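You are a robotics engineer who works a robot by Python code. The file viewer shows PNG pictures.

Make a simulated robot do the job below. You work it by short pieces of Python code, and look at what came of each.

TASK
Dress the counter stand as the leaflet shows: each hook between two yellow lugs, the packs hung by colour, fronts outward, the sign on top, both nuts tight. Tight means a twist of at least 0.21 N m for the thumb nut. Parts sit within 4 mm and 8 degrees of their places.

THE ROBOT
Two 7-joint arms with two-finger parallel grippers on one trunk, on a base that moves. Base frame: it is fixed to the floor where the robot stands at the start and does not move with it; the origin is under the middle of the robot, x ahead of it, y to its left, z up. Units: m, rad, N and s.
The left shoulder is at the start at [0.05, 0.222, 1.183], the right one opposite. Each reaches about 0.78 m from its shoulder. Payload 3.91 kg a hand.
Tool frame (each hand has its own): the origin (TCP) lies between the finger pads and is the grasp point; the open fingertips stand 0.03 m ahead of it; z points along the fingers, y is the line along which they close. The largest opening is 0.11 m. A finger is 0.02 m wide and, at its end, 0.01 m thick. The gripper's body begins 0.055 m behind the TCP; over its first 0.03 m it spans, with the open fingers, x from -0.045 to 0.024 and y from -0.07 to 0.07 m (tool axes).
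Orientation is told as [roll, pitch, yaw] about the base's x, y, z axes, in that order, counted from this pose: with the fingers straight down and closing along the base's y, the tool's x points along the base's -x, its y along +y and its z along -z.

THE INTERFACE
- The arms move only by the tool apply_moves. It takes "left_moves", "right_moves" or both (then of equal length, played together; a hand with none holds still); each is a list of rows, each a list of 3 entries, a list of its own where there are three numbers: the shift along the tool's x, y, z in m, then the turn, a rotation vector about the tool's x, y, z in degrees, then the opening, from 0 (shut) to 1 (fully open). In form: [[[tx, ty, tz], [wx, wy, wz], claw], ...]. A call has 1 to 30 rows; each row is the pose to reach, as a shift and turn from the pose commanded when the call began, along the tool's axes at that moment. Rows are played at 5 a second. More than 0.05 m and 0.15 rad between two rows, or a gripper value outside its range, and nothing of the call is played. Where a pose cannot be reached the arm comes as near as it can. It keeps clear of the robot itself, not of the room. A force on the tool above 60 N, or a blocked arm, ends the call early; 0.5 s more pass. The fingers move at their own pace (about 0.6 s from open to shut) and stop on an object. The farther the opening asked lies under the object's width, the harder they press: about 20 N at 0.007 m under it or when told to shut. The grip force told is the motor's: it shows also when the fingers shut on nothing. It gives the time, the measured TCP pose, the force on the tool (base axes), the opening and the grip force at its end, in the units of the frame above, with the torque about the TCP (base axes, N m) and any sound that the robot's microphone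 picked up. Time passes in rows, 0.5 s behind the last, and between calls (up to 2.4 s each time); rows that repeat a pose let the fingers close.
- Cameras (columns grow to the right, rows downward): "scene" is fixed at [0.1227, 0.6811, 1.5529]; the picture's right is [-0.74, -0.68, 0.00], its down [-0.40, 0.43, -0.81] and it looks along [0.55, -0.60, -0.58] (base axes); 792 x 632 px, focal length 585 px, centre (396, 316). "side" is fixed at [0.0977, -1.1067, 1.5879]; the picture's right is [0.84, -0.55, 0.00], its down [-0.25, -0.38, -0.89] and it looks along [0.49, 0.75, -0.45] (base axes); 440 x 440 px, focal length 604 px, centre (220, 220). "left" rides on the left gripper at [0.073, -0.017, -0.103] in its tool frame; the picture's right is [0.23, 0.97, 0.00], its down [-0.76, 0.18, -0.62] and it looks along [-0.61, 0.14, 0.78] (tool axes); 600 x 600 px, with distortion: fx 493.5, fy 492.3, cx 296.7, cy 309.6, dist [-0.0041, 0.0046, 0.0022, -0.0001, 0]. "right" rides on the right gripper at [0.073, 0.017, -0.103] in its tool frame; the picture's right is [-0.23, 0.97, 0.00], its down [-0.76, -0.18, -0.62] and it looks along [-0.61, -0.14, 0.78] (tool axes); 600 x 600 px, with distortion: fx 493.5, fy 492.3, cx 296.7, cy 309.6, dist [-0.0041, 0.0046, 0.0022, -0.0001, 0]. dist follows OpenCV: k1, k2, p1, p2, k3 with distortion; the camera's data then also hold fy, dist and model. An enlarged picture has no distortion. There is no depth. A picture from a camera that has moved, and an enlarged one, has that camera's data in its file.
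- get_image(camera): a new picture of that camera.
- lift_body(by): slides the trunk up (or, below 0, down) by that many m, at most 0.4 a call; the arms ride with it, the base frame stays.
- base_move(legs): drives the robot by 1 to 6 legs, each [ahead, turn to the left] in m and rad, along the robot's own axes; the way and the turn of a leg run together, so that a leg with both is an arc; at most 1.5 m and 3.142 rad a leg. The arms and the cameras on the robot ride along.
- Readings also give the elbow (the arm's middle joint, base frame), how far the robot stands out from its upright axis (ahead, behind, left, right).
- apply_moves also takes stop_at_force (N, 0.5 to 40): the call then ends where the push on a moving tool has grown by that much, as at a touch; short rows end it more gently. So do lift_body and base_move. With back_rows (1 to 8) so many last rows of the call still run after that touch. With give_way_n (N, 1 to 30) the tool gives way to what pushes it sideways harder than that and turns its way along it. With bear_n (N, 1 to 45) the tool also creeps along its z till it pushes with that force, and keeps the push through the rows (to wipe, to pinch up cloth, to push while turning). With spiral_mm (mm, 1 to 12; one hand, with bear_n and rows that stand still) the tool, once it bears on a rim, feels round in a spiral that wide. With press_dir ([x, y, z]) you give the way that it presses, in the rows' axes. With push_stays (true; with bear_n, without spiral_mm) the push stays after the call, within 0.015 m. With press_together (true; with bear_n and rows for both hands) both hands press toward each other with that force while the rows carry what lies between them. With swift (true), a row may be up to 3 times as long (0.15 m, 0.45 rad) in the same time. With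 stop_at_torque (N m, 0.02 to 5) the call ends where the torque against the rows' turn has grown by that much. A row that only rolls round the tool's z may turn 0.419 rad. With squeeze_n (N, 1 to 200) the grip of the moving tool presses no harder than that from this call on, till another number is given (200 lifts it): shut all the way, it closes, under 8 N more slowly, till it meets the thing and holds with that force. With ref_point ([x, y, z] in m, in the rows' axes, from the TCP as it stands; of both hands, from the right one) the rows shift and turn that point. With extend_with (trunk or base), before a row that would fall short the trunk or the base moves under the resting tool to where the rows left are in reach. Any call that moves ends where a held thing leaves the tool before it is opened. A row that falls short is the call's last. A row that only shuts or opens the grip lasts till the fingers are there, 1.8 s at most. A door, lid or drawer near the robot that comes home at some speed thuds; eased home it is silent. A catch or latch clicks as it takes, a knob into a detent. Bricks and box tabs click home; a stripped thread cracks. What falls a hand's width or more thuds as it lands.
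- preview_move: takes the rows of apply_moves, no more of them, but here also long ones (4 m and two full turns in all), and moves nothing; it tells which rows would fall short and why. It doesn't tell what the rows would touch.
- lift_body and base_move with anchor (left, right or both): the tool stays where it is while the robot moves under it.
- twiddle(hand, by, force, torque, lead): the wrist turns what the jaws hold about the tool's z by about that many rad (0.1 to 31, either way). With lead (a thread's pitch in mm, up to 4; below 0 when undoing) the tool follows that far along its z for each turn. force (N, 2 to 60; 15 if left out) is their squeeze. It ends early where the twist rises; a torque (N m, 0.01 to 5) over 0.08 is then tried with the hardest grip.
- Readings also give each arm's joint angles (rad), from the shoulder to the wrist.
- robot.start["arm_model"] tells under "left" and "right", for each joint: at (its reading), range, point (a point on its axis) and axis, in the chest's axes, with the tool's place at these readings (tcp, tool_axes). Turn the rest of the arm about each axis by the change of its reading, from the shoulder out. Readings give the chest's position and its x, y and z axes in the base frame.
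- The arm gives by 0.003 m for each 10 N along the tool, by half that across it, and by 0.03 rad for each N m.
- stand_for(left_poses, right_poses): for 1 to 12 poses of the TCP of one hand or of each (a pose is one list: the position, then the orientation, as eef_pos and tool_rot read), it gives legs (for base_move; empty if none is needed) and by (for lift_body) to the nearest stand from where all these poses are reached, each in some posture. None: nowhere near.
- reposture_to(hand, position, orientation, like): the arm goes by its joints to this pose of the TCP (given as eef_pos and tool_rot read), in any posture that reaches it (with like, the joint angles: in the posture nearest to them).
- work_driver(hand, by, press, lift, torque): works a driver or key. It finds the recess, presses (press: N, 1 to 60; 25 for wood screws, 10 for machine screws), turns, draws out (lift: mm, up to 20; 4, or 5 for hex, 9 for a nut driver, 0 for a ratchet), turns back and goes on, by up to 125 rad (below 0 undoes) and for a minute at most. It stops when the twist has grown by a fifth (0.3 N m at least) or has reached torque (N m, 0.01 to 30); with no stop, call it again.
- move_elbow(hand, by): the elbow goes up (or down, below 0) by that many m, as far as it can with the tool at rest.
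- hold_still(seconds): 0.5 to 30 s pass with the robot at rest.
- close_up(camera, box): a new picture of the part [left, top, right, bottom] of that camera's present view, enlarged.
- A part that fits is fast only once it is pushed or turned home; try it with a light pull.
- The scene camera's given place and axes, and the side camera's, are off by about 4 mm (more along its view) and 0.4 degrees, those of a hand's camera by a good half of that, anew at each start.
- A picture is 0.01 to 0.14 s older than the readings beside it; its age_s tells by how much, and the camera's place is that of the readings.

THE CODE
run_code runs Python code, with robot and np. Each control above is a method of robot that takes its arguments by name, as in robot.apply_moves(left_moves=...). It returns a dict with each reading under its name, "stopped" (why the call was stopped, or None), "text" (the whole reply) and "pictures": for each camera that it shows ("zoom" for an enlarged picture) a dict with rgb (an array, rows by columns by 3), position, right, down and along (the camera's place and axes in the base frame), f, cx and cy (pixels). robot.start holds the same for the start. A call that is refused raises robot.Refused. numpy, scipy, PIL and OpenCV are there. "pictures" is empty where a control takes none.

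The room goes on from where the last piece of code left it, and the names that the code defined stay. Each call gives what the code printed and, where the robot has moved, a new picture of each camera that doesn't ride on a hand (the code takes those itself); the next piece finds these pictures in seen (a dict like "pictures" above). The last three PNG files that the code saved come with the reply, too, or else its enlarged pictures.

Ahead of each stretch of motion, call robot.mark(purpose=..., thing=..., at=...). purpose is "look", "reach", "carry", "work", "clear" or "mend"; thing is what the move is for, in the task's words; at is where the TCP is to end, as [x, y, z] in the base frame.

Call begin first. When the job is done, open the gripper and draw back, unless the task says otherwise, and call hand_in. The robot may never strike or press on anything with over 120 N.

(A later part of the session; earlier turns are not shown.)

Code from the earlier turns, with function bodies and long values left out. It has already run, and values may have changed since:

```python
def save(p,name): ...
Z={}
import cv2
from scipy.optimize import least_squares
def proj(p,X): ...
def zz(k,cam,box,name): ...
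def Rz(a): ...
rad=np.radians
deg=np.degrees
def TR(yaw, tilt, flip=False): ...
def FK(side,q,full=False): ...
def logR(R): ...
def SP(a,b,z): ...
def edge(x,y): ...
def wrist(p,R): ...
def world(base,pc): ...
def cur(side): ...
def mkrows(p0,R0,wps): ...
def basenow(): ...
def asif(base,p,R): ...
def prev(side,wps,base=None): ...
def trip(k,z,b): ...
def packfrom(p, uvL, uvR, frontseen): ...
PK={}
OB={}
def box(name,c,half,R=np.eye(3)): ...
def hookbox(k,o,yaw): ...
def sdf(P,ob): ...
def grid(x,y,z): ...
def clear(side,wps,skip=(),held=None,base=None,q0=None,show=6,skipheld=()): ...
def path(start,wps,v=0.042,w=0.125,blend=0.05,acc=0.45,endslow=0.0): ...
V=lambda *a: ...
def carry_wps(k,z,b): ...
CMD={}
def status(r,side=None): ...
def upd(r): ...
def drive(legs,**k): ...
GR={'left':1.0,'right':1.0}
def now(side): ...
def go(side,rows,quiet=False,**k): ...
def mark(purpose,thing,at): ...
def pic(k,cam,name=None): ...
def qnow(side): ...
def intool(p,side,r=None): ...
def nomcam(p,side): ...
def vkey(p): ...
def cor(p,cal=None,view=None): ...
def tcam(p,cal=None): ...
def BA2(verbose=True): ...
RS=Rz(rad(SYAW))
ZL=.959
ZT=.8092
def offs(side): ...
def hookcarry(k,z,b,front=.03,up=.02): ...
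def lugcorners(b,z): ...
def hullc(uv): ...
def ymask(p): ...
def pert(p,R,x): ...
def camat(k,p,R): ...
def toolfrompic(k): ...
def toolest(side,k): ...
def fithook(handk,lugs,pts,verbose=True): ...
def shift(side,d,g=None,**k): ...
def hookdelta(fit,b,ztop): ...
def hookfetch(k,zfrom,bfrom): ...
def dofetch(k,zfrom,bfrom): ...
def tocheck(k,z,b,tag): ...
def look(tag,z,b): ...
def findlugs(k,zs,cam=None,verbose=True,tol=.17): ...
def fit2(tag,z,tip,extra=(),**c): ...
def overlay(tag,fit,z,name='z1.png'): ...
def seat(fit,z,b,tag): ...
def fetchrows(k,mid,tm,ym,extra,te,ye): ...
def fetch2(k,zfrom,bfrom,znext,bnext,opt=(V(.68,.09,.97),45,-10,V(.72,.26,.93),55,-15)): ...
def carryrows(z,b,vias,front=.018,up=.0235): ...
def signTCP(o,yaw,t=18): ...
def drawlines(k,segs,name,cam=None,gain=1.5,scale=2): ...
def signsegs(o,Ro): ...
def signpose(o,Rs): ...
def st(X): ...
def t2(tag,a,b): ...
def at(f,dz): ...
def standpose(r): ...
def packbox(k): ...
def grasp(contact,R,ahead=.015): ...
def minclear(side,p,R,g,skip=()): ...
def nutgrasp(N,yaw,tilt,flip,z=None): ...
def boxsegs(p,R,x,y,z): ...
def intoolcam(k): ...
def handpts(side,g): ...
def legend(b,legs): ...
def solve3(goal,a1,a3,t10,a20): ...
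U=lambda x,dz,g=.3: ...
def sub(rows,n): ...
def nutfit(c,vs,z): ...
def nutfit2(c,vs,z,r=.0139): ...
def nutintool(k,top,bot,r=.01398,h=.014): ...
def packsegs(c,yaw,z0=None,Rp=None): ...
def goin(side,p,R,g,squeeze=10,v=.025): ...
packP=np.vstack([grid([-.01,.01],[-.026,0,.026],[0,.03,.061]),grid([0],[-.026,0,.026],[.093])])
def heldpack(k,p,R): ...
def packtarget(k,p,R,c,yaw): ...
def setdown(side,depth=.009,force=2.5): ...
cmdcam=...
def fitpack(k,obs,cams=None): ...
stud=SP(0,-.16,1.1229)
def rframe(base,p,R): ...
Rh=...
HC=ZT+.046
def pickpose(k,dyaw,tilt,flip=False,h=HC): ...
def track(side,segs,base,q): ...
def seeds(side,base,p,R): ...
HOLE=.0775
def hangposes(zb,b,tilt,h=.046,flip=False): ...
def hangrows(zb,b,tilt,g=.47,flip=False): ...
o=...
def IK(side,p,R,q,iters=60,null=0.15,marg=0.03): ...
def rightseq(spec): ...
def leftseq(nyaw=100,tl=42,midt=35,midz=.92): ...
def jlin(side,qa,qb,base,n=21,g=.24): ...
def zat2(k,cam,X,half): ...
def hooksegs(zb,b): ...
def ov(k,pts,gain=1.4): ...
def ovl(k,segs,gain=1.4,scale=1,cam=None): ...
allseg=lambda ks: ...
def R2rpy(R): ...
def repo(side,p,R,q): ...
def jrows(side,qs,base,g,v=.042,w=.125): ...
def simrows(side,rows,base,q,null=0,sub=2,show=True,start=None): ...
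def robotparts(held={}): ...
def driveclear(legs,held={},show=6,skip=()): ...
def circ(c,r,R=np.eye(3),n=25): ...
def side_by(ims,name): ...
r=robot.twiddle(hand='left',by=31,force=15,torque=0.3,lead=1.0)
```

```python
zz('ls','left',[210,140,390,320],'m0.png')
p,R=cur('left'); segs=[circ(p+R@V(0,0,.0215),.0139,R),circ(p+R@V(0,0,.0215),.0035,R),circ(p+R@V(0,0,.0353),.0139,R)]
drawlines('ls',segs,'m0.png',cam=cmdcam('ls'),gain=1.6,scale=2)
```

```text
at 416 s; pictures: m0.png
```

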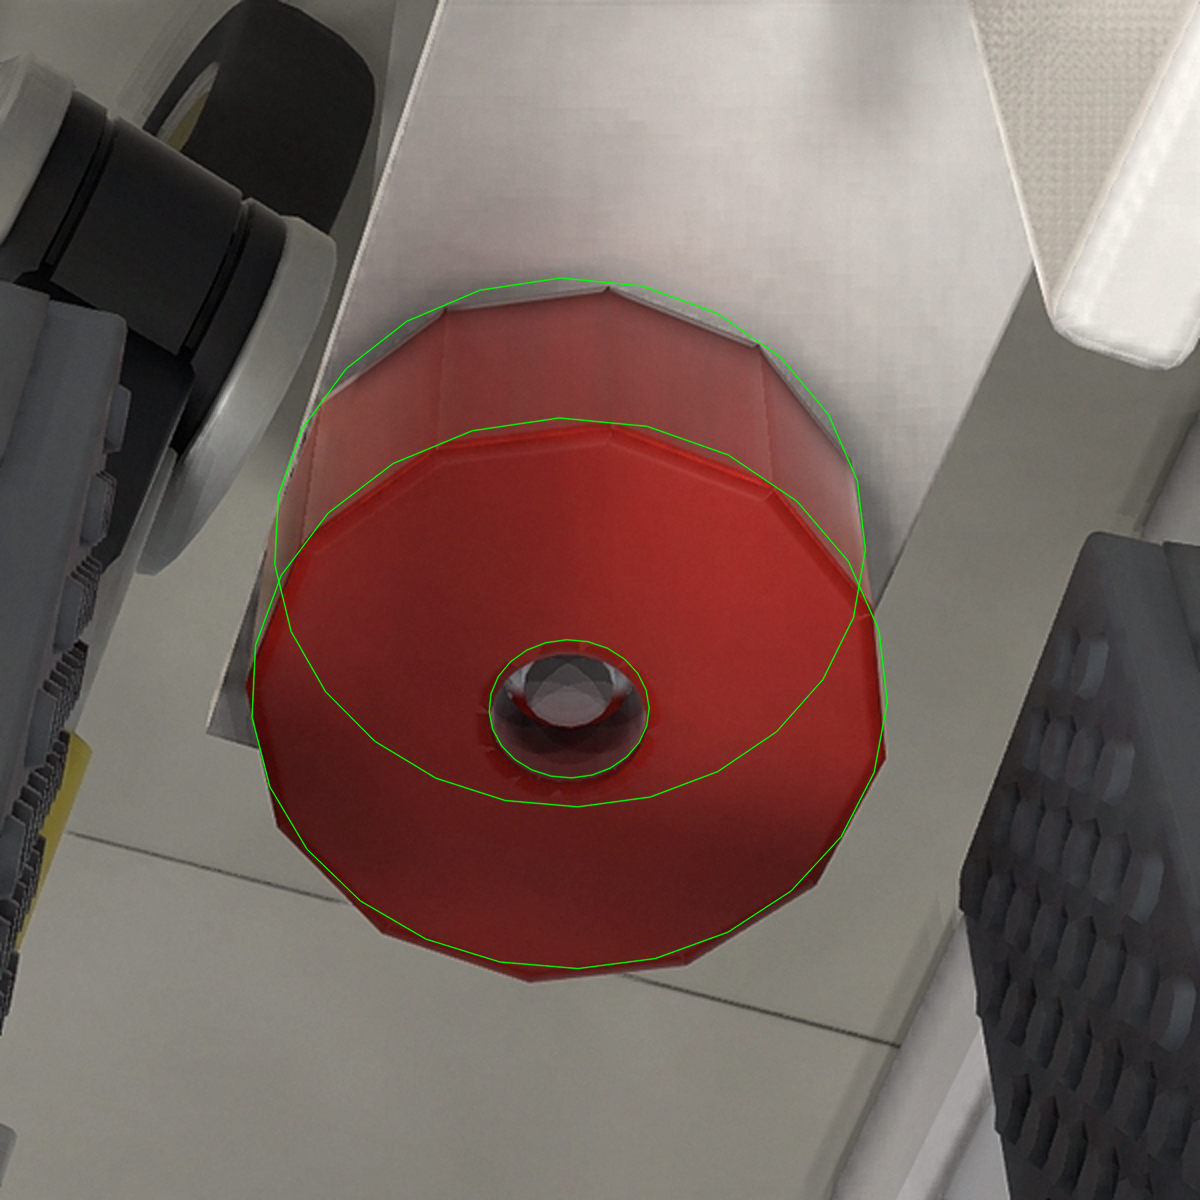

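```python
vs=np.array([(610,430),(773,492),(868,614),(885,758),(817,884),(686,964),(533,981),(383,932),(277,825),(247,686),(303,550),(437,452)])/2
c=tcam(Z['ls']); ctr,res_,ph=nutfit2(c,vs,.0212); print('centre in tool mm',(ctr*1000).round(2),res_.round(2),'phase',ph)
d=(ph+15)%30-30   # turn about tool z (against tightening) that puts flats on the pads
if d<-24: d+=30
print('turn',d)
p,R,g=now('left'); R1=R@Rz(rad(d)); p1=p+R@V(ctr[0],ctr[1],.002)
mark('work','thumb nut',p1)
r=go('left',path((p,R,g),[(p1,R1,.36)],w=.1),quiet=True)
r=go('left',[(p1,R1,0)],squeeze_n=200)
T0=np.mean([robot.get_image(camera='left').get('left_wrist_torque',[np.nan]*3) for _ in range(1)],0); print(T0)
rows=[(p1,R1@Rz(rad(a)),0) for a in np.arange(1,16.1,1.)]
r=robot.apply_moves(left_moves=mkrows(p1,R1,rows),stop_at_torque=.28); upd(r); CMD.pop('left',None); status(r,'left')
print('turned',deg(logR(R1.T@cur('left')[1])).round(1))
```

```text
centre in tool mm [-0.47  0.06 21.2 ] [0.19 0.16 0.02 0.19 0.22 0.14 0.11 0.12 0.18 0.16 0.1  0.16] phase -6.109353543203417
turn -21.10935354320342
left p[0.6154, -0.4575, 1.1454] rpy[-0.11, 0.06, -69.39] F[-0.3, 0.5, 0.5] T[0.02, 0.01, 0.03] w0.0265 g20.2 q[1.78, -0.01, -1.33, 1.32, 1.72, -1.85, -1.04] el[0.3398, -0.4285, 1.2515]
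t418.2 stop=None base[0.4045, -0.8175, 1.207] chestz 1.1841 {'left_mean force': [-0.13, 0.03, 0.12], 'right_mean force': [0.13, 0.04, 0.0], "left joints allow a turn about the tool's z of": [1.92, -4.538]}
   off mm [-2.1  1.1  0.7] deg [ 0.01  0.07 -0.02]
[nan nan nan]
left p[0.6154, -0.4575, 1.1454] rpy[-0.06, 0.06, -71.85] F[-0.8, -0.1, 0.6] T[-0.05, -0.08, -0.05] w0.0265 g20.1 q[1.83, 0.0, -1.4, 1.32, 1.78, -1.8, -1.1] el[0.3357, -0.4334, 1.2656]
t419.8 stop=stopped in row 4 (left hand): the torque grew by the amount asked; the commanded pose is now the measured one base[0.4045, -0.8175, 1.207] chestz 1.1838 {"left joints allow a turn about the tool's z of": [1.92, -4.538], 'stopped in row 4 (left hand)': 'the torque grew by the amount asked; the commanded pose is now the measured one'}
turned [0.  0.  2.5]
at 420 s; pictures: scene, side
```

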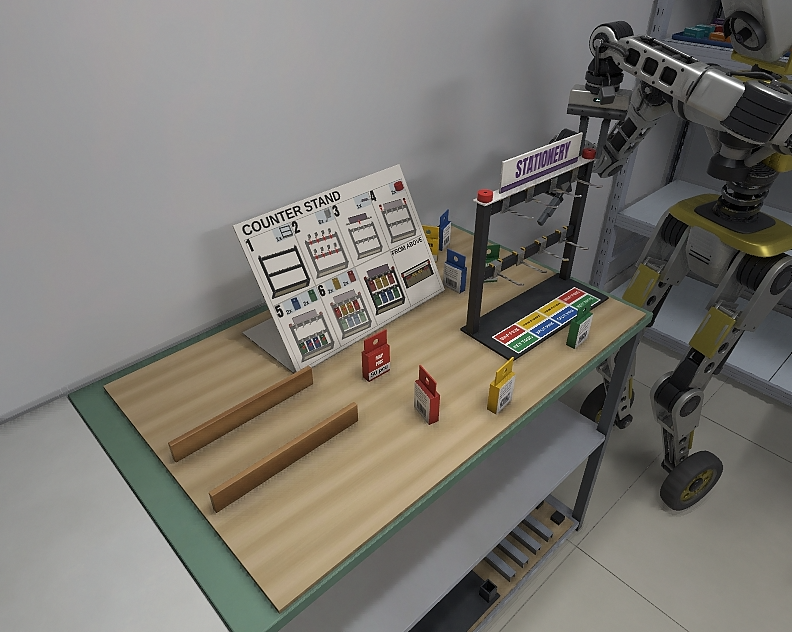

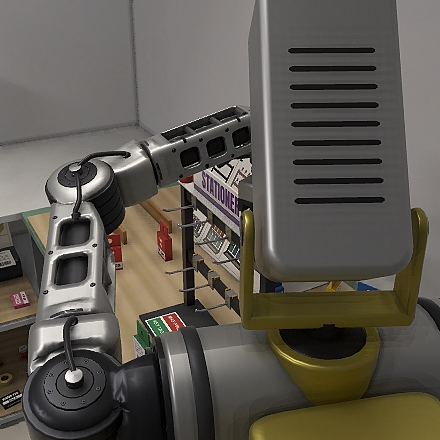

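```python
box('nutR',stud*[1,1,0]+V(0,0,1.119),[.014,.014,.007],RS)
def go2(L,R_,quiet=False,**k):
    n=max(len(L),len(R_)); L=L+[L[-1]]*(n-len(L)); R_=R_+[R_[-1]]*(n-len(R_)); assert n<=30
    r=robot.apply_moves(left_moves=mkrows(*now('left')[:2],L),right_moves=mkrows(*now('right')[:2],R_),**k); upd(r)
    for side,rows in(('left',L),('right',R_)):
        GR[side]=rows[-1][2]; p,R=cur(side); dp=p-rows[-1][0]
        if r['stopped'] or np.linalg.norm(dp)>.01: CMD.pop(side,None)
        else: CMD[side]=rows[-1][:2]
        print(side,'off mm',(dp*1000).round(1))
    if not quiet or r['stopped']: status(r)
    return r
NL=.005; b0=basenow()
pL,RL,_=now('left'); rowsL=[(pL,RL,.37)]*3+path((pL,RL,.37),[(pL+V(0,-.002,.045),RL,.37,.015),(pL+V(-.004,-.025,.07),RL,.37)],v=.03)
clear('left',rowsL,base=b0,q0=qnow('left'),null=NL,show=4,skip=('strip',))
S2=V(0.735,-0.452,0); S2yaw=63
pg,Rg=pickpose('G2',180,8); pre=pg-Rg[:,2]*.05
rowsR=path(now('right'),[(V(.795,-.42,.95),TR(122,25),.8,.06),(pre,Rg,.66)],endslow=.3)
q=clear('right',rowsR,base=b0,q0=qnow('right'),null=NL,show=4); print(prev('right',rowsR)['text'])
q=clear('right',path((pre,Rg,.66),[(pg,Rg,.66)]),base=b0,q0=q,null=NL,show=4)
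ps,Rs=packtarget('G2',pg,Rg,S2,S2yaw)
rowsC=path((pg,Rg,.47),[(pg+V(0,0,.022),Rg,.47,.012),(ps+V(0,0,.022),Rs,.47,.012),(ps+V(0,0,.006),Rs,.47)])
q=clear('right',rowsC,held=heldpack('G2',pg,Rg),base=b0,q0=q,null=NL,show=5,skip=('G2','G2t'),skipheld=('table',)); print(world(b0,FK('right',q,True)[2])[3].round(3))
```

```text
n=8 clear: finger-nutR 3@0, finger-postR 10@0, finger-barU 15@0, finger-studR 16@3
  ik err 0.0000 margin 0.11@7 [ 1.98 -0.04 -1.33  1.24  1.91 -1.9  -1.07] end [ 1.98 -0.04 -1.33  1.24  1.91 -1.9  -1.07]
  n=13 clear: finger-G2t 9@11, finger-G2 22@12, finger-B1 34@12, finger-B1t 36@12
  ik err 0.0000 margin 0.17@0 [-0.17  0.58  0.01  2.34  0.52 -1.19  0.1 ] end [ 1.06  0.3  -0.77  1.07  0.92 -1.7  -0.77]
every row is in reach
  n=4 clear: finger-G2 10@1, finger-G2t 10@3, finger-B1 22@3, body-G2t 23@3
  ik err 0.0000 margin 0.32@0 [ 1.05  0.3  -0.77  1.06  0.92 -1.69 -0.77] end [ 1.01  0.27 -0.8   0.97  0.89 -1.58 -0.81]
  n=17 clear: finger-B1 31@0, finger-table 36@16, finger-B1t 39@0, held-B1 41@0, body-B1t 42@0
  ik err 0.0000 margin 0.22@14 [ 1.    0.55 -1.04  1.48  1.19 -1.79 -2.16] end [ 0.98  0.56 -1.07  1.49  1.18 -1.75 -2.25]
[ 0.846 -0.697  1.046]
at 420 s; pictures: scene, side
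```

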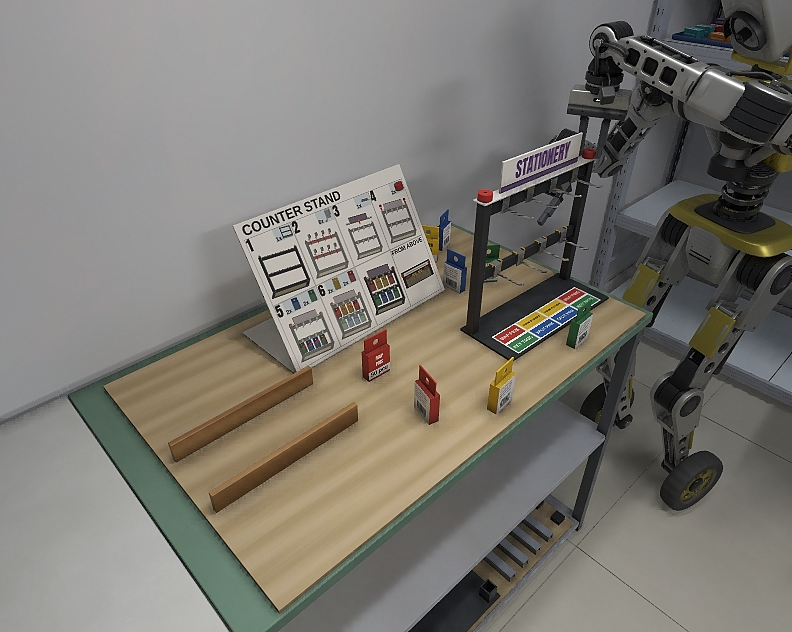

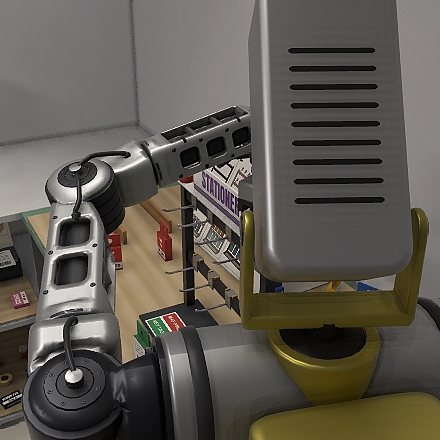

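```python
mark('clear','thumb nut',rowsL[-1][0])
r=go('left',[(pL,RL,.37)],quiet=True); print(r['left_gripper_width'])
assert r['left_gripper_width']>.036
r=go('left',rowsL[3:],quiet=True)
pre=pg-Rg[:,2]*.068
rowsR=path(now('right'),[(V(.795,-.42,.955),TR(122,25),.8,.06),(pre,Rg,.66)],endslow=.3)
mark('reach','green pack',pg); r=go('right',rowsR); status(r,'left')
def handview(side,ks,name='h.png',extra=[],gain=1.4,box_=None):
    k='hv'; 
    if box_: zz(k,side,box_,name)
    else: pic(k,side)
    drawlines(k,allseg(ks)+extra,name,cam=cmdcam(k),gain=gain,scale=2)
handview('right',['G2','B1'])
```

```text
0.0404
right p[0.7626, -0.3401, 0.9381] rpy[0.11, -7.96, 140.55] F[-0.6, 1.0, -0.8] T[0.02, -0.01, 0.05] w0.0731 g0.0 q[1.07, 0.3, -0.73, 1.08, 0.91, -1.75, -0.77] el[0.7953, -0.6343, 1.0613]
t425.1 stop=None base[0.4045, -0.8175, 1.207] chestz 1.1836 {"right joints allow a turn about the tool's z of": [4.363, -2.269]}
   off mm [-0.9  0.3  0.7] deg [-0.11  0.04 -0.13]
left p[0.6132, -0.4828, 1.2147] rpy[-0.06, 0.06, -71.85] F[-0.2, 0.0, -0.8] T[-0.02, 0.04, 0.02] w0.0404 g0.1 q[2.04, -0.03, -1.43, 1.24, 1.99, -1.83, -1.1] el[0.3374, -0.4547, 1.3198]
t425.1 stop=None base[0.4045, -0.8175, 1.207] chestz 1.1836 {"right joints allow a turn about the tool's z of": [4.363, -2.269]}
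at 425 s; pictures: scene, side, h.png
```

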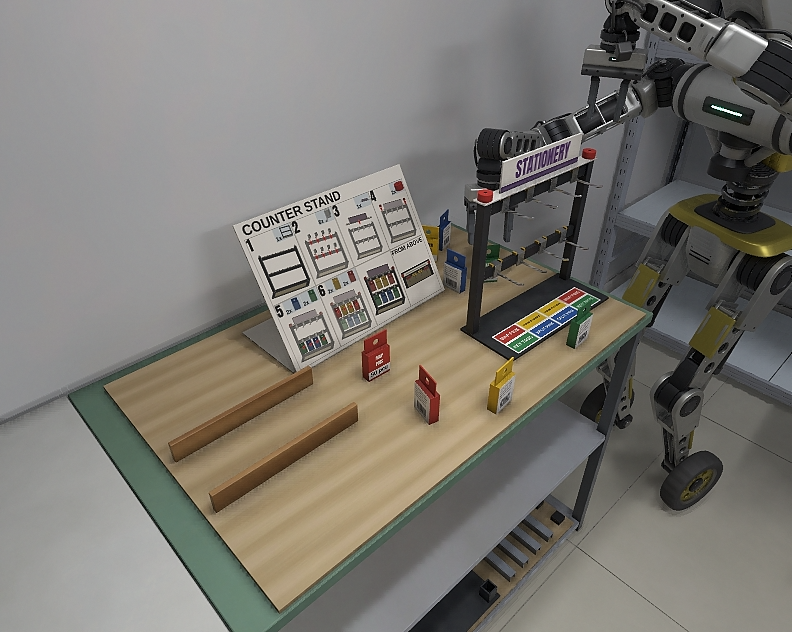

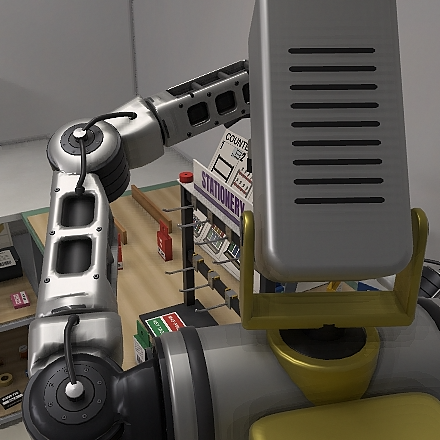

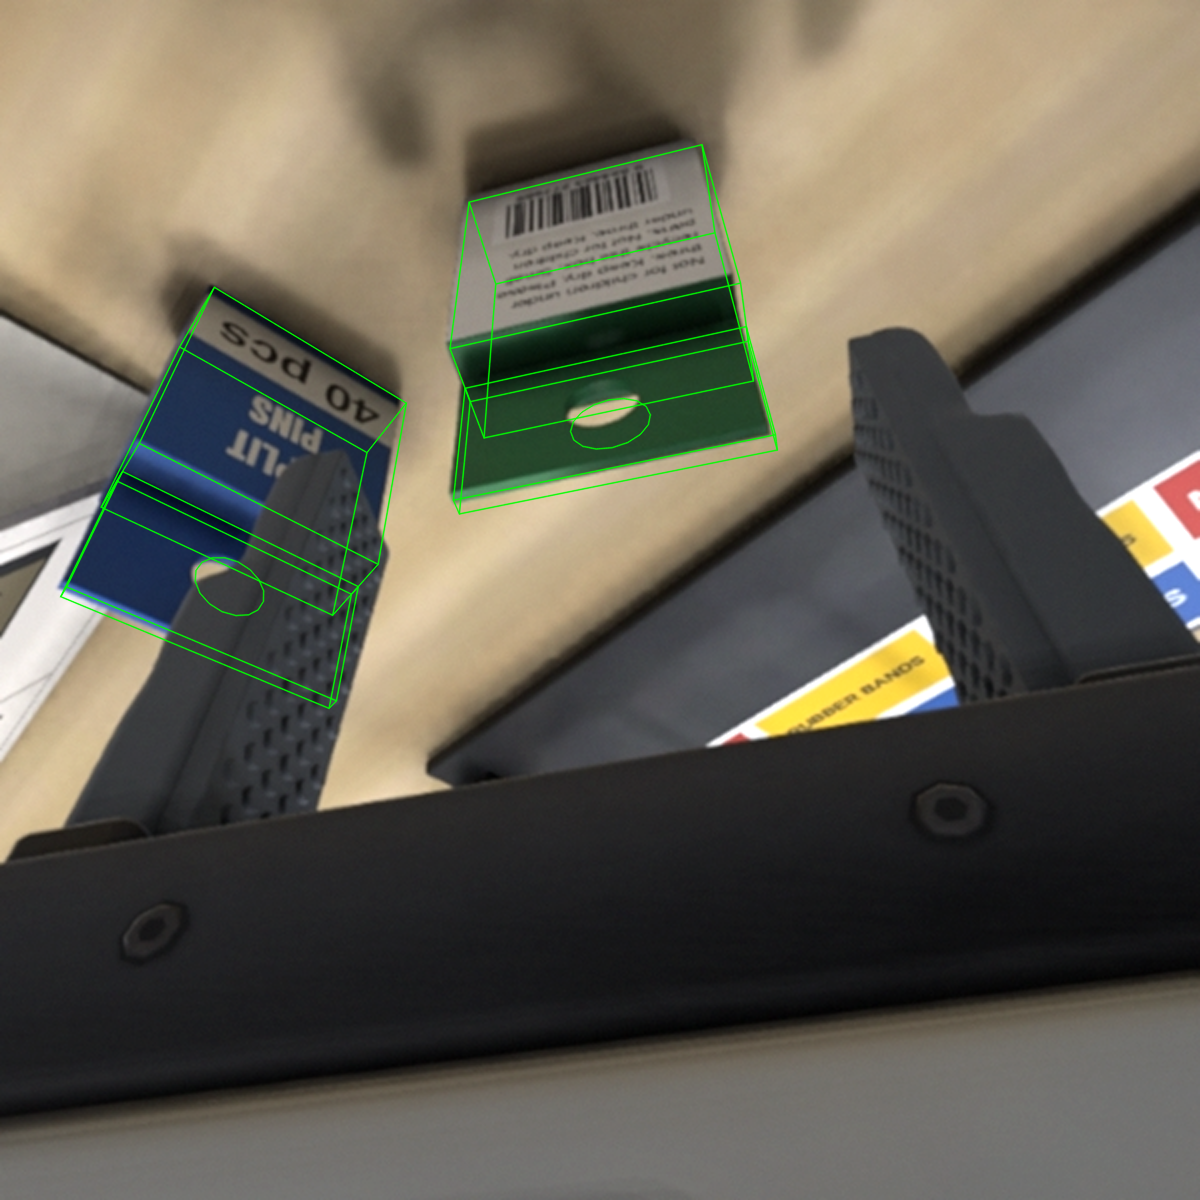

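```python
w=goin('right',pg,Rg,.66,squeeze=10,v=.03)
assert w and .046<w<.055
rowsC=path((pg,Rg,0),[(pg+V(0,0,.022),Rg,0,.012),(ps+V(0,0,.022),Rs,0,.012),(ps+V(0,0,.006),Rs,0)],endslow=.3)
t=prev('right',rowsC)['text']; print(t); assert 'every row' in t
mark('carry','green pack',ps); r=go('right',rowsC)
assert not r['stopped']
r=setdown('right',depth=.0095,force=2.5)
PK['G2'].update(c=S2.copy(),yaw=S2yaw); packbox('G2')
handview('right',['G2'])
```

```text
right p[0.7562, -0.334, 0.8707] rpy[0.11, -7.96, 140.55] F[-0.4, 0.2, -1.3] T[0.01, 0.01, 0.03] w0.0514 g9.8 q[1.0, 0.25, -0.76, 0.95, 0.86, -1.6, -0.82] el[0.7771, -0.6393, 1.0405]
t428.1 stop=None base[0.4045, -0.8175, 1.207] chestz 1.1836 {'left_mean force': [-0.13, 0.11, -0.1], 'right_mean force': [0.11, 0.03, 0.04], "right joints allow a turn about the tool's z of": [4.363, -2.269]}
   off mm [-0.   0.4  0.6] deg [-0.11  0.04 -0.13]
every row is in reach
right p[0.7353, -0.4496, 0.8774] rpy[0.17, -8.02, -116.94] F[0.4, -0.5, -0.1] T[0.0, 0.02, -0.03] w0.0511 g9.5 q[0.97, 0.56, -1.06, 1.48, 1.16, -1.76, -2.25] el[0.8416, -0.6992, 1.0456]
t432.1 stop=None base[0.4045, -0.8175, 1.207] chestz 1.1836 {"right joints allow a turn about the tool's z of": [5.411, -0.698]}
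   off mm [-0.6  0.5  1.3] deg [-0.1  -0.14  0.08]
setdown drop 0.0076 stopped [0.2, 0.0, 0.3] w 0.0514 10.3
at 434 s; pictures: scene, side, h.png
```

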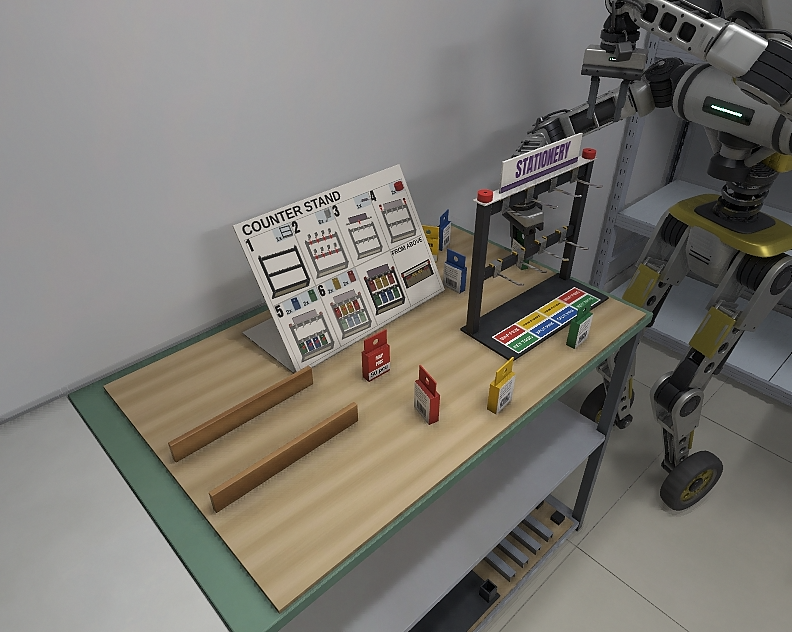

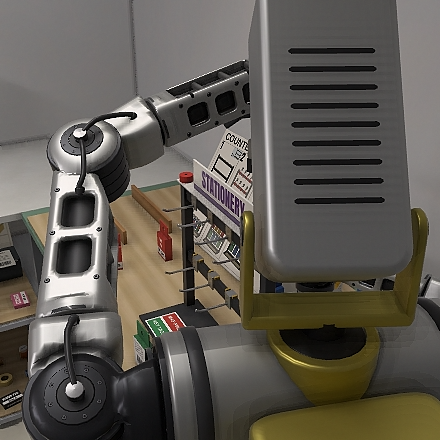

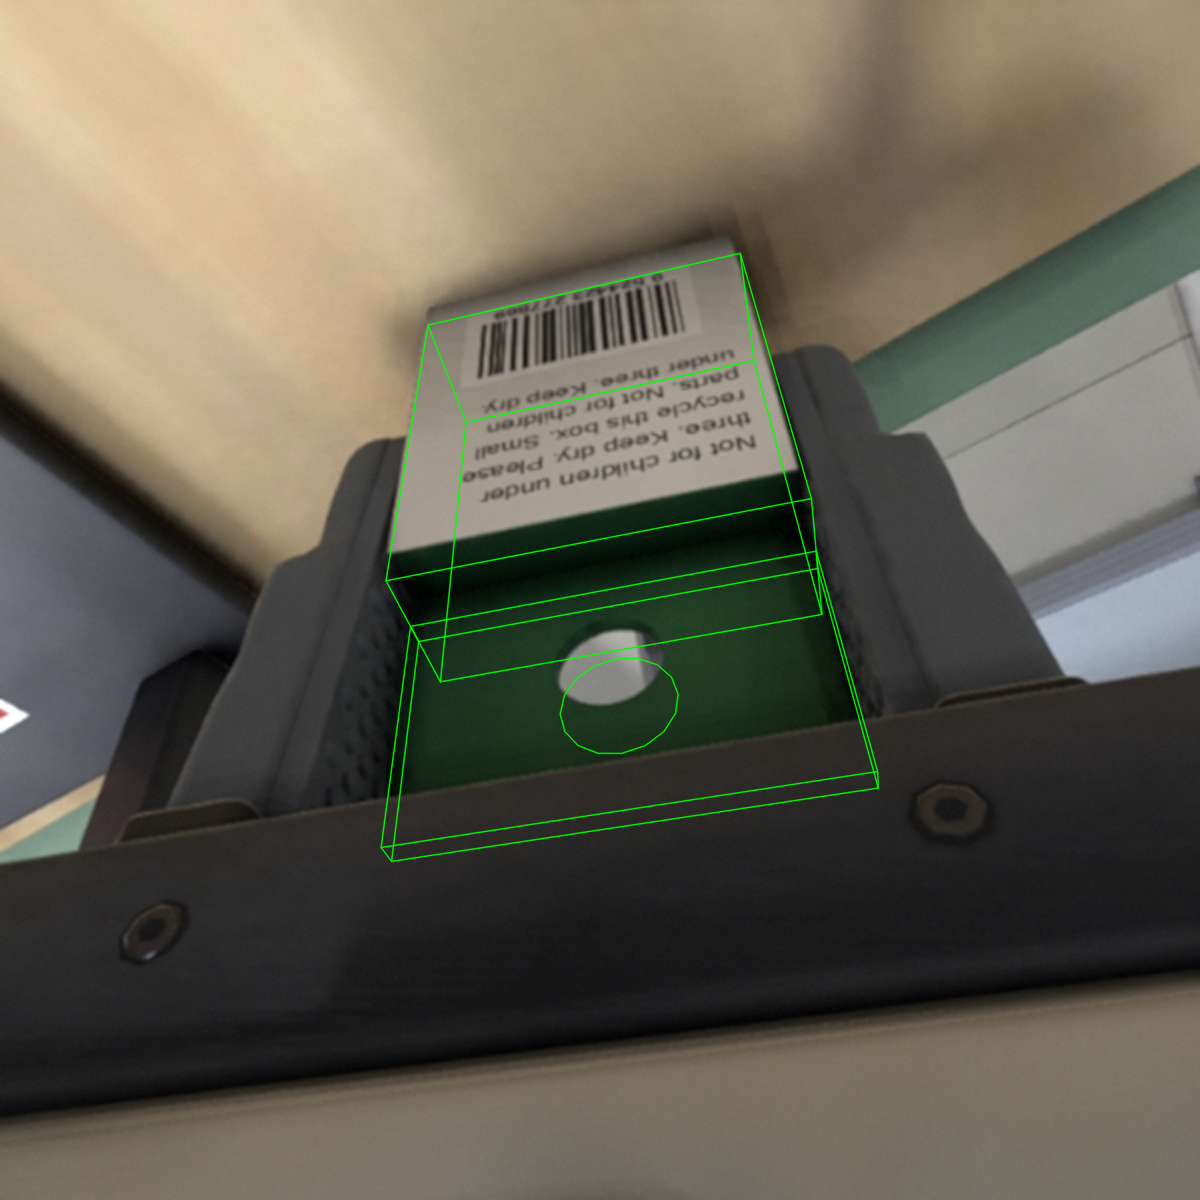

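```python
b0=basenow(); p,R,_=now('right')
pg,Rg=pickpose('B2',180,24,True); pre=pg-Rg[:,2]*.068
rowsR=path((p,R,.66),[(p-R[:,2]*.075,R,.66,.025),(pre+V(-.01,0,.012),Rg,.66,.02),(pre,Rg,.66)],endslow=.3)
q=clear('right',rowsR,base=b0,q0=qnow('right'),null=NL,show=5); print(prev('right',rowsR)['text'])
q=clear('right',path((pre,Rg,.66),[(pg,Rg,.66)]),base=b0,q0=q,null=NL,show=4)
ps,Rs=packtarget('B2',pg,Rg,S2,S2yaw)
rowsC=path((pg,Rg,0),[(pg+V(-.004,-.008,.022),Rg,0,.012),(ps+V(0,0,.022),Rs,0,.012),(ps+V(0,0,.006),Rs,0)],endslow=.3)
q=clear('right',[(a,b_,.47) for a,b_,_ in rowsC],held=heldpack('B2',pg,Rg),base=b0,q0=q,null=NL,show=5,skip=('G2','G2t','B2','B2t'),skipheld=('table',))
print('LEFT')
TL=42; AH=.019
def frontgrasp(k,tilt=TL):
    R=TR(PK[k]['yaw'],tilt); return grasp(PK[k]['c']+V(0,0,HC),R,AH)
pgL,RgL=frontgrasp('G2'); preL=pgL-RgL[:,2]*.05
pL,RL,gL=now('left')
rowsL=path((pL,RL,gL),[(V(.63,-.53,1.19),TR(-25,8),.5,.05),(V(.675,-.545,1.06),TR(30,25),.66,.06),(preL,RgL,.66)],endslow=.3)
qL=clear('left',rowsL,base=b0,q0=qnow('left'),null=NL,show=5); print(prev('left',rowsL)['text'])
qL=clear('left',path((preL,RgL,.66),[(pgL,RgL,.66)]),base=b0,q0=qL,null=NL,show=5); print(world(b0,FK('left',qL,True)[2])[3].round(3))
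```

```text
n=13 clear: finger-G2 10@0, finger-G2t 10@1, finger-B2t 16@12, finger-Y2t 31@11, body-G2t 31@0
  ik err 0.0000 margin 0.13@2 [ 1.09  0.56 -1.02  1.5   1.23 -1.87 -2.21] end [ 1.1   0.69 -1.09  1.39  0.77 -1.63 -1.68]
every row is in reach
  n=4 clear: finger-B2 10@2, finger-B2t 10@2, finger-Y2 18@3, finger-Y2t 26@3
  ik err 0.0000 margin 0.40@0 [ 1.1   0.69 -1.09  1.37  0.77 -1.6  -1.69] end [ 1.04  0.65 -1.12  1.18  0.73 -1.44 -1.74]
  n=22 clear: finger-Y2 32@0, finger-table 34@21, cam-wall 35@0, body-Y2t 39@0, finger-Y2t 40@0
  ik err 0.0000 margin 0.03@13 [ 1.15  0.39 -1.17  1.03  1.07 -1.98 -0.12] end [ 1.05  0.42 -1.07  1.13  1.31 -1.91  0.74]
LEFT
  n=23 clear: finger-G2t 20@22, finger-nutR 21@11, finger-strip 22@12, body-nutR 23@14, body-strip 24@16
  ik err 0.0000 margin 0.03@22 [ 1.59 -0.37 -2.05  1.42  0.9  -1.28  1.97] end [ 1.59 -0.37 -2.05  1.42  0.9  -1.28  1.97]
every row is in reach
  n=4 clear: finger-G2 10@2, finger-G2t 10@1, fore-postR 27@3, finger-table 31@3, fore-strip 32@2
  ik err 0.0000 margin 0.03@2 [ 1.46 -0.37 -2.07  1.26  0.82 -1.21  1.88] end [ 1.44 -0.37 -2.07  1.23  0.8  -1.2   1.86]
[ 0.428 -0.49   1.139]
at 434 s; pictures: scene, side
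```

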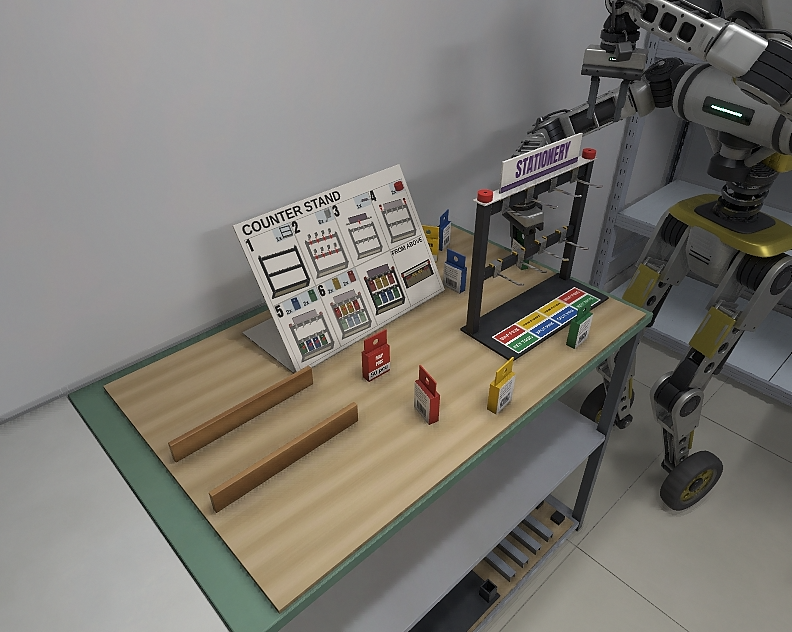

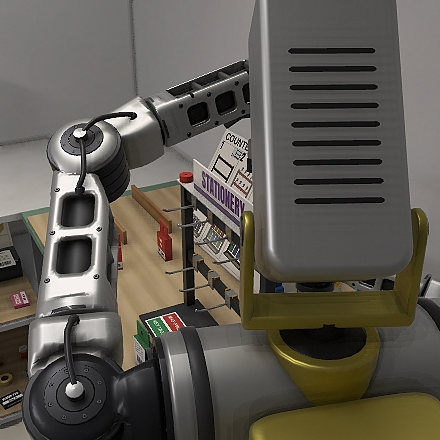

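```python
rowsL=path((pL,RL,gL),[(V(.635,-.54,1.19),TR(-25,8),.5,.05),(V(.68,-.56,1.06),TR(30,25),.66,.06),(preL,RgL,.66)],endslow=.3)
qL=clear('left',rowsL,base=b0,q0=qnow('left'),null=NL,show=4)
n=len(rowsL); RR=rowsR+[rowsR[-1]]*(n-len(rowsR))
t=robot.preview_move(left_moves=mkrows(*cur('left'),rowsL),right_moves=mkrows(*cur('right'),RR))['text']; print(t); assert 'every row' in t
mark('clear','green pack',pre)
r=go('right',[(p,R,.66)],quiet=True); assert r['right_gripper_width']>.068
mark('reach','green pack',pgL)
r=go2(rowsL,rowsR)
handview('left',['G2'],'hl.png'); handview('right',['B2','Y2'],'hr.png')
```

```text
n=23 clear: finger-G2t 20@22, finger-G2 24@22, body-postR 32@20, finger-nutR 34@11
  ik err 0.0000 margin 0.03@22 [ 1.59 -0.37 -2.05  1.42  0.9  -1.28  1.97] end [ 1.59 -0.37 -2.05  1.42  0.9  -1.28  1.97]
every row is in reach
left off mm [ 4.1 -1.9 -0.6]
right off mm [-1.5  0.6  2.8]
left p[0.7181, -0.495, 0.9059] rpy[-0.06, -42.17, 62.91] F[0.9, 0.0, 0.4] T[-0.02, 0.02, 0.02] w0.0726 g0.1 q[1.54, -0.36, -2.01, 1.42, 0.85, -1.32, 1.94] el[0.4241, -0.4841, 1.1649]
right p[0.9018, -0.4063, 0.9338] rpy[0.06, 24.18, -163.12] F[0.1, -0.1, 1.1] T[0.01, 0.01, 0.02] w0.0720 g0.1 q[1.14, 0.71, -1.14, 1.4, 0.8, -1.62, -1.65] el[0.8807, -0.7131, 1.0895]
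t439.6 stop=None base[0.4045, -0.8176, 1.207] chestz 1.1822 {"left joints allow a turn about the tool's z of": [4.887, -1.92], "right joints allow a turn about the tool's z of": [4.887, -1.396]}
at 440 s; pictures: scene, side, hl.png, hr.png
```

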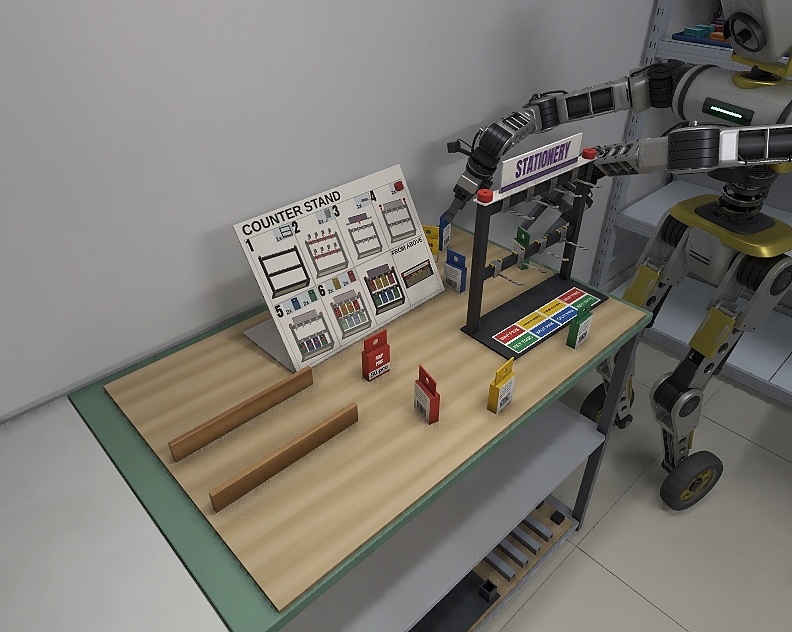

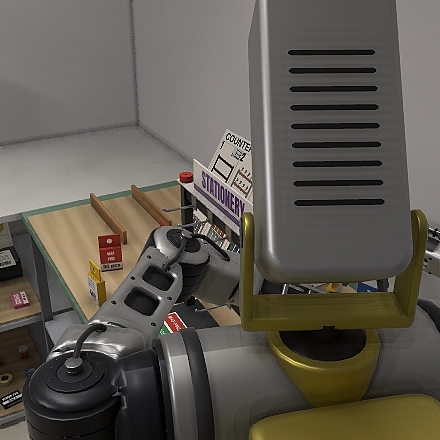

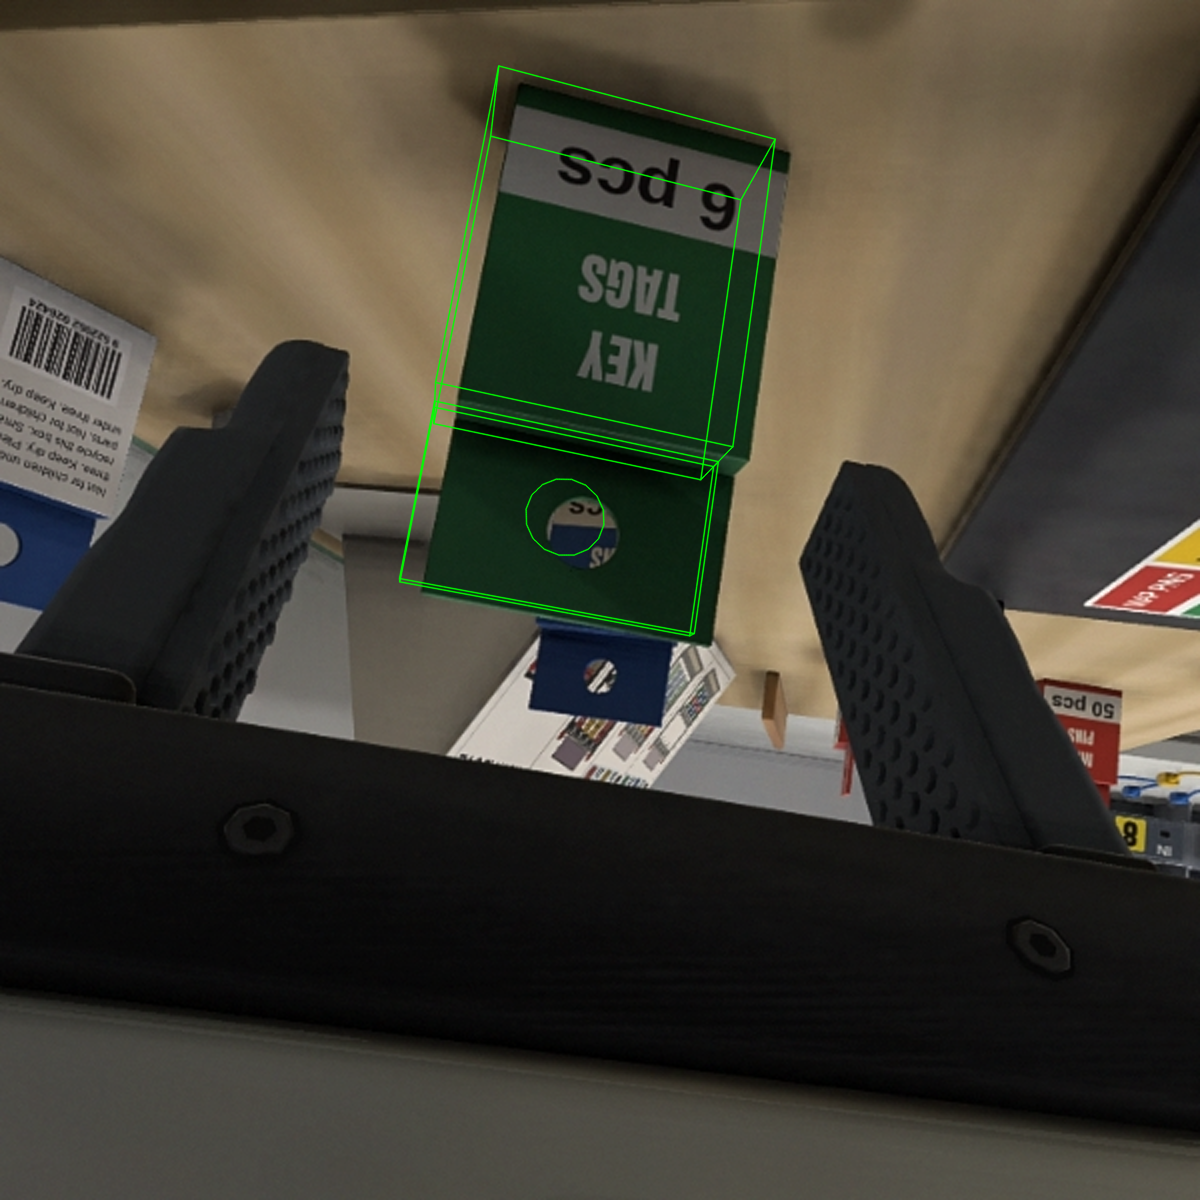

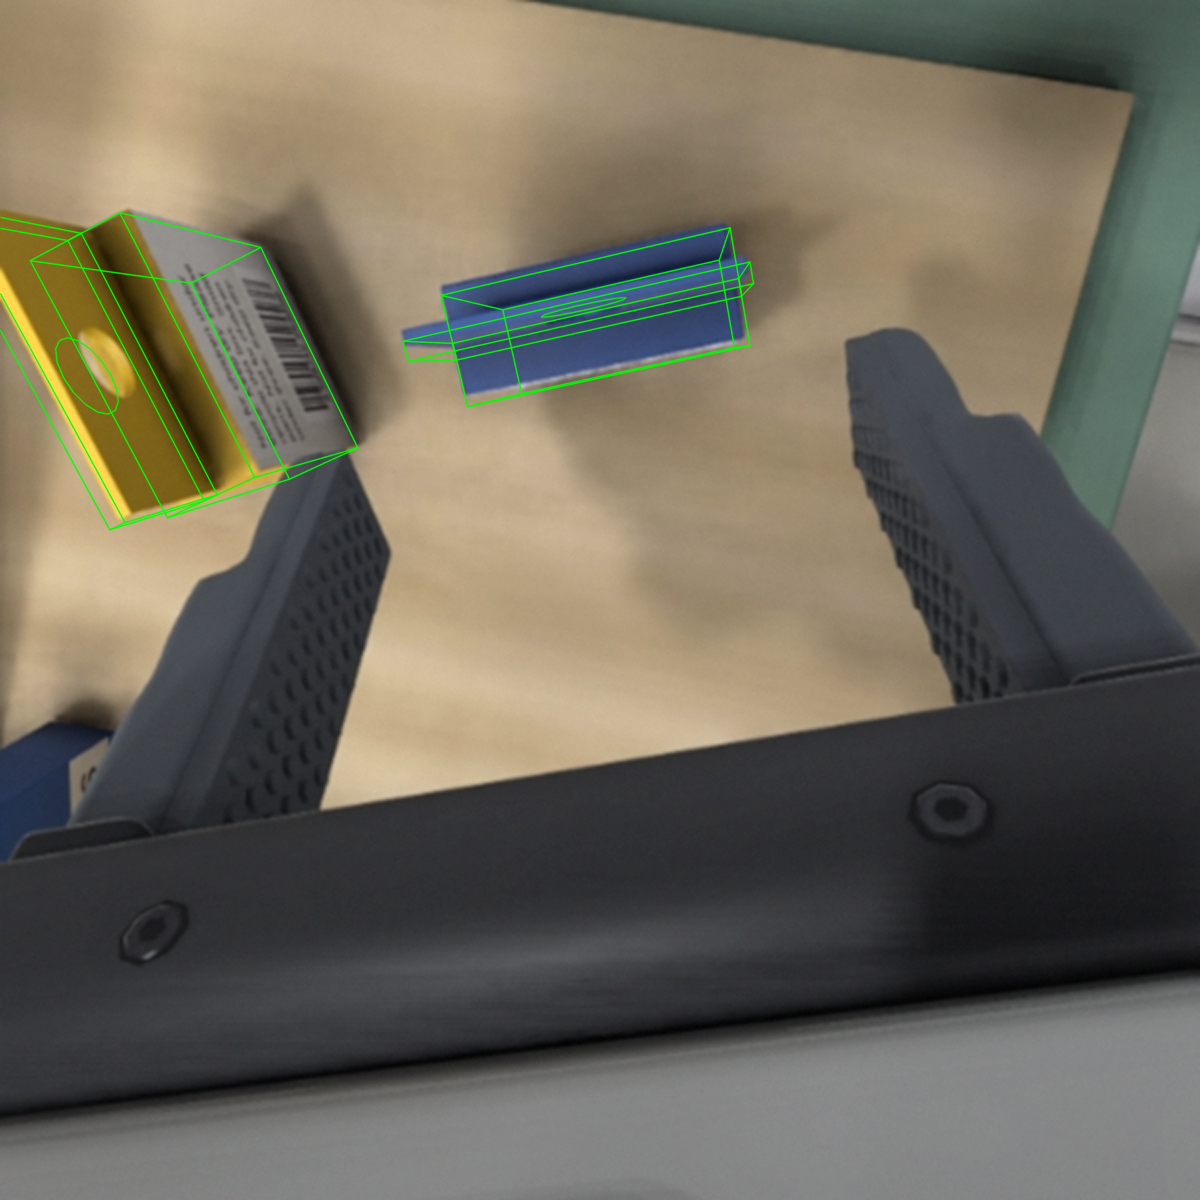

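```python
PN={'fbl':(-.01,.026,0),'fbr':(-.01,-.026,0),'ftl':(-.01,.026,.061),'ftr':(-.01,-.026,.061),'tl':(-.0015,.026,.0933),'tr':(-.0015,-.026,.0933),'hole':(-.0015,0,.0775)}
def fitrel(side,k,pts,yaw0,scale=2,free=False):
    # pack pose relative to the TCP (base axes), from named corners in the hand picture
    R=now(side)[1]; c=camat(k,np.zeros(3),R); names=list(pts); uv=np.array([pts[n] for n in names])/scale; P_=np.array([PN[n] for n in names])
    def Rp(x): return Rz(x[3])@cv2.Rodrigues(V(x[4],x[5],0))[0]
    def res(x): return np.r_[(proj(c,x[:3]+P_@Rp(x).T)-uv).ravel(),x[4:6]/rad(3 if free else .15)]
    s=least_squares(res,np.r_[R[:,2]*.05+V(0,0,-.046),rad(yaw0),0,0],x_scale=[.001]*3+[.01]*3)
    print('rel mm',(s.x[:3]*1000).round(1),'yaw',deg(s.x[3]).round(1),'roll/pitch',deg(s.x[4:]).round(1),'res px',s.fun[:-2].round(1)); return s.x[:3],Rp(s.x),deg(s.x[3])
pic('hv','left')
rel,Rp,yw=fitrel('left','hv',{'fbr':(519,85),'fbl':(790,153),'ftr':(457,398),'ftl':(749,459),'tr':(421,590),'tl':(711,645),'hole':(583,534)},63)
print('pack from measured TCP',cur('left')[0]+rel,'from cmd',now('left')[0]+rel, 'from picture pose',toolfrompic('hv')[0]+rel)
zat2('ss','scene',S2+V(0,0,ZT+.046),24); drawlines('ss',allseg(['G2']),'m.png',scale=1)
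```

```text
rel mm [ 18.3  44.6 -96.2] yaw 63.7 roll/pitch [0. 0.] res px [-0.8 -0.1  0.3  0.7 -0.3 -0.1  0.3  0.3  0.   0.4  0.3 -0.3  0.2 -1. ]
pack from measured TCP [ 0.7364 -0.4504  0.8097] from cmd [ 0.7324 -0.4485  0.8102] from picture pose [ 0.7353 -0.4494  0.8093]
at 440 s; pictures: m.png
```

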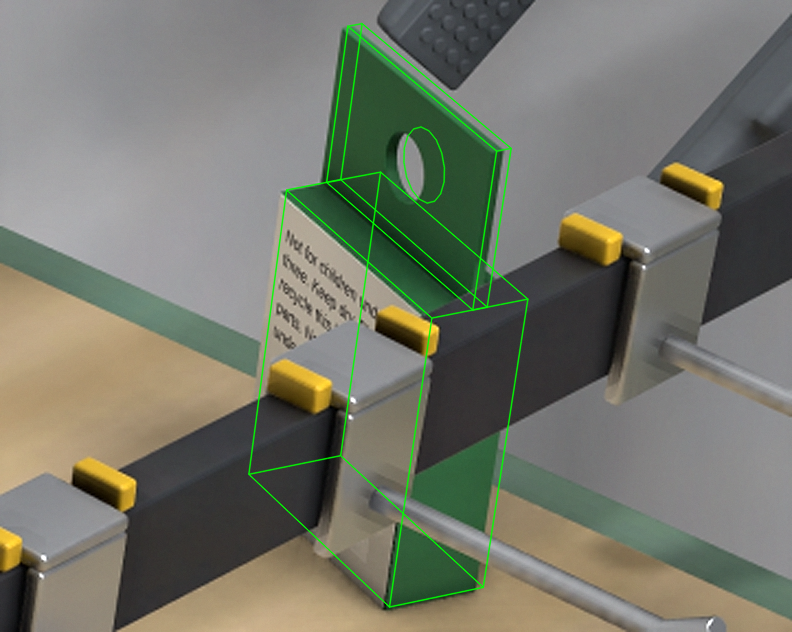

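```python
PK['G2'].update(c=V(.7357,-.4508,0),yaw=63.5); packbox('G2')
CMD['left']=(PK['G2']['c']+V(0,0,ZT)-rel,now('left')[1])
HELD={}
def holepose(side,a,b,zh):
    # TCP pose that puts the held pack's hole at stand coords (a,b), height zh, pack upright and facing out
    o,Rp=HELD[side]; R=RS@Rp.T; return SP(a,b,zh)-R@(o+Rp@V(0,0,HOLE)),R
def sethold(side,k):
    p,R,_=now(side); HELD[side]=(R.T@(PK[k]['c']+V(0,0,ZT)-p),R.T@Rz(rad(PK[k]['yaw'])))
def heldpts(side): o,Rp=HELD[side]; return o+packP@Rp.T
def gone(k):
    OB.pop(k,None); OB.pop(k+'t',None)
pgL,RgL=frontgrasp('G2'); mark('reach','green pack',pgL)
w=goin('left',pgL,RgL,.66,squeeze=10,v=.03); assert w and .046<w<.055
sethold('left','G2'); gone('G2')
ph,Rh=holepose('left',-.09,-.108,ZL-.013)
def carryS2(ph,Rh,extra=[]):
    p,R,_=now('left')
    return path((p,R,0),[(p+V(-.008,-.022,.03),R,0,.02),(V(.655,-.555,.92),TR(42,38),0),(V(.535,-.515,.925),TR(6,38),0)]+extra+[(ph,Rh,0)],endslow=.3)
rows=carryS2(ph,Rh)
q=clear('left',[(a,b_,.47) for a,b_,_ in rows],held=heldpts('left'),base=basenow(),q0=qnow('left'),null=NL,show=6,skipheld=('table',)); t=prev('left',rows)['text']; print(t)
pic('hv','left'); p,R,_=now('left'); o,Rp=HELD['left']
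drawlines('hv',packsegs(p+R@o,0,z0=1,Rp=R@Rp),'hl.png',cam=cmdcam('hv'),gain=1.6)
```

```text
left p[0.7281, -0.4592, 0.8715] rpy[0.11, -41.94, 63.43] F[0.6, -0.5, -0.1] T[-0.01, 0.03, 0.02] w0.0726 g0.1 q[1.32, -0.31, -1.92, 1.23, 0.66, -1.29, 1.76] el[0.4148, -0.4857, 1.1096]
t441.0 stop=None base[0.4045, -0.8175, 1.207] chestz 1.1836 {"left joints allow a turn about the tool's z of": [4.887, -1.92]}
NOT closing [ 0.6 -0.5 -0.1] [-0.0019  0.003   0.0022]
Traceback (most recent call last):
  File "code152", line 13, in <module>
    w=goin('left',pgL,RgL,.66,squeeze=10,v=.03); assert w and .046<w<.055
                                                        ^^^^^^^^^^^^^^^^^
AssertionError
at 441 s; pictures: scene, side
```

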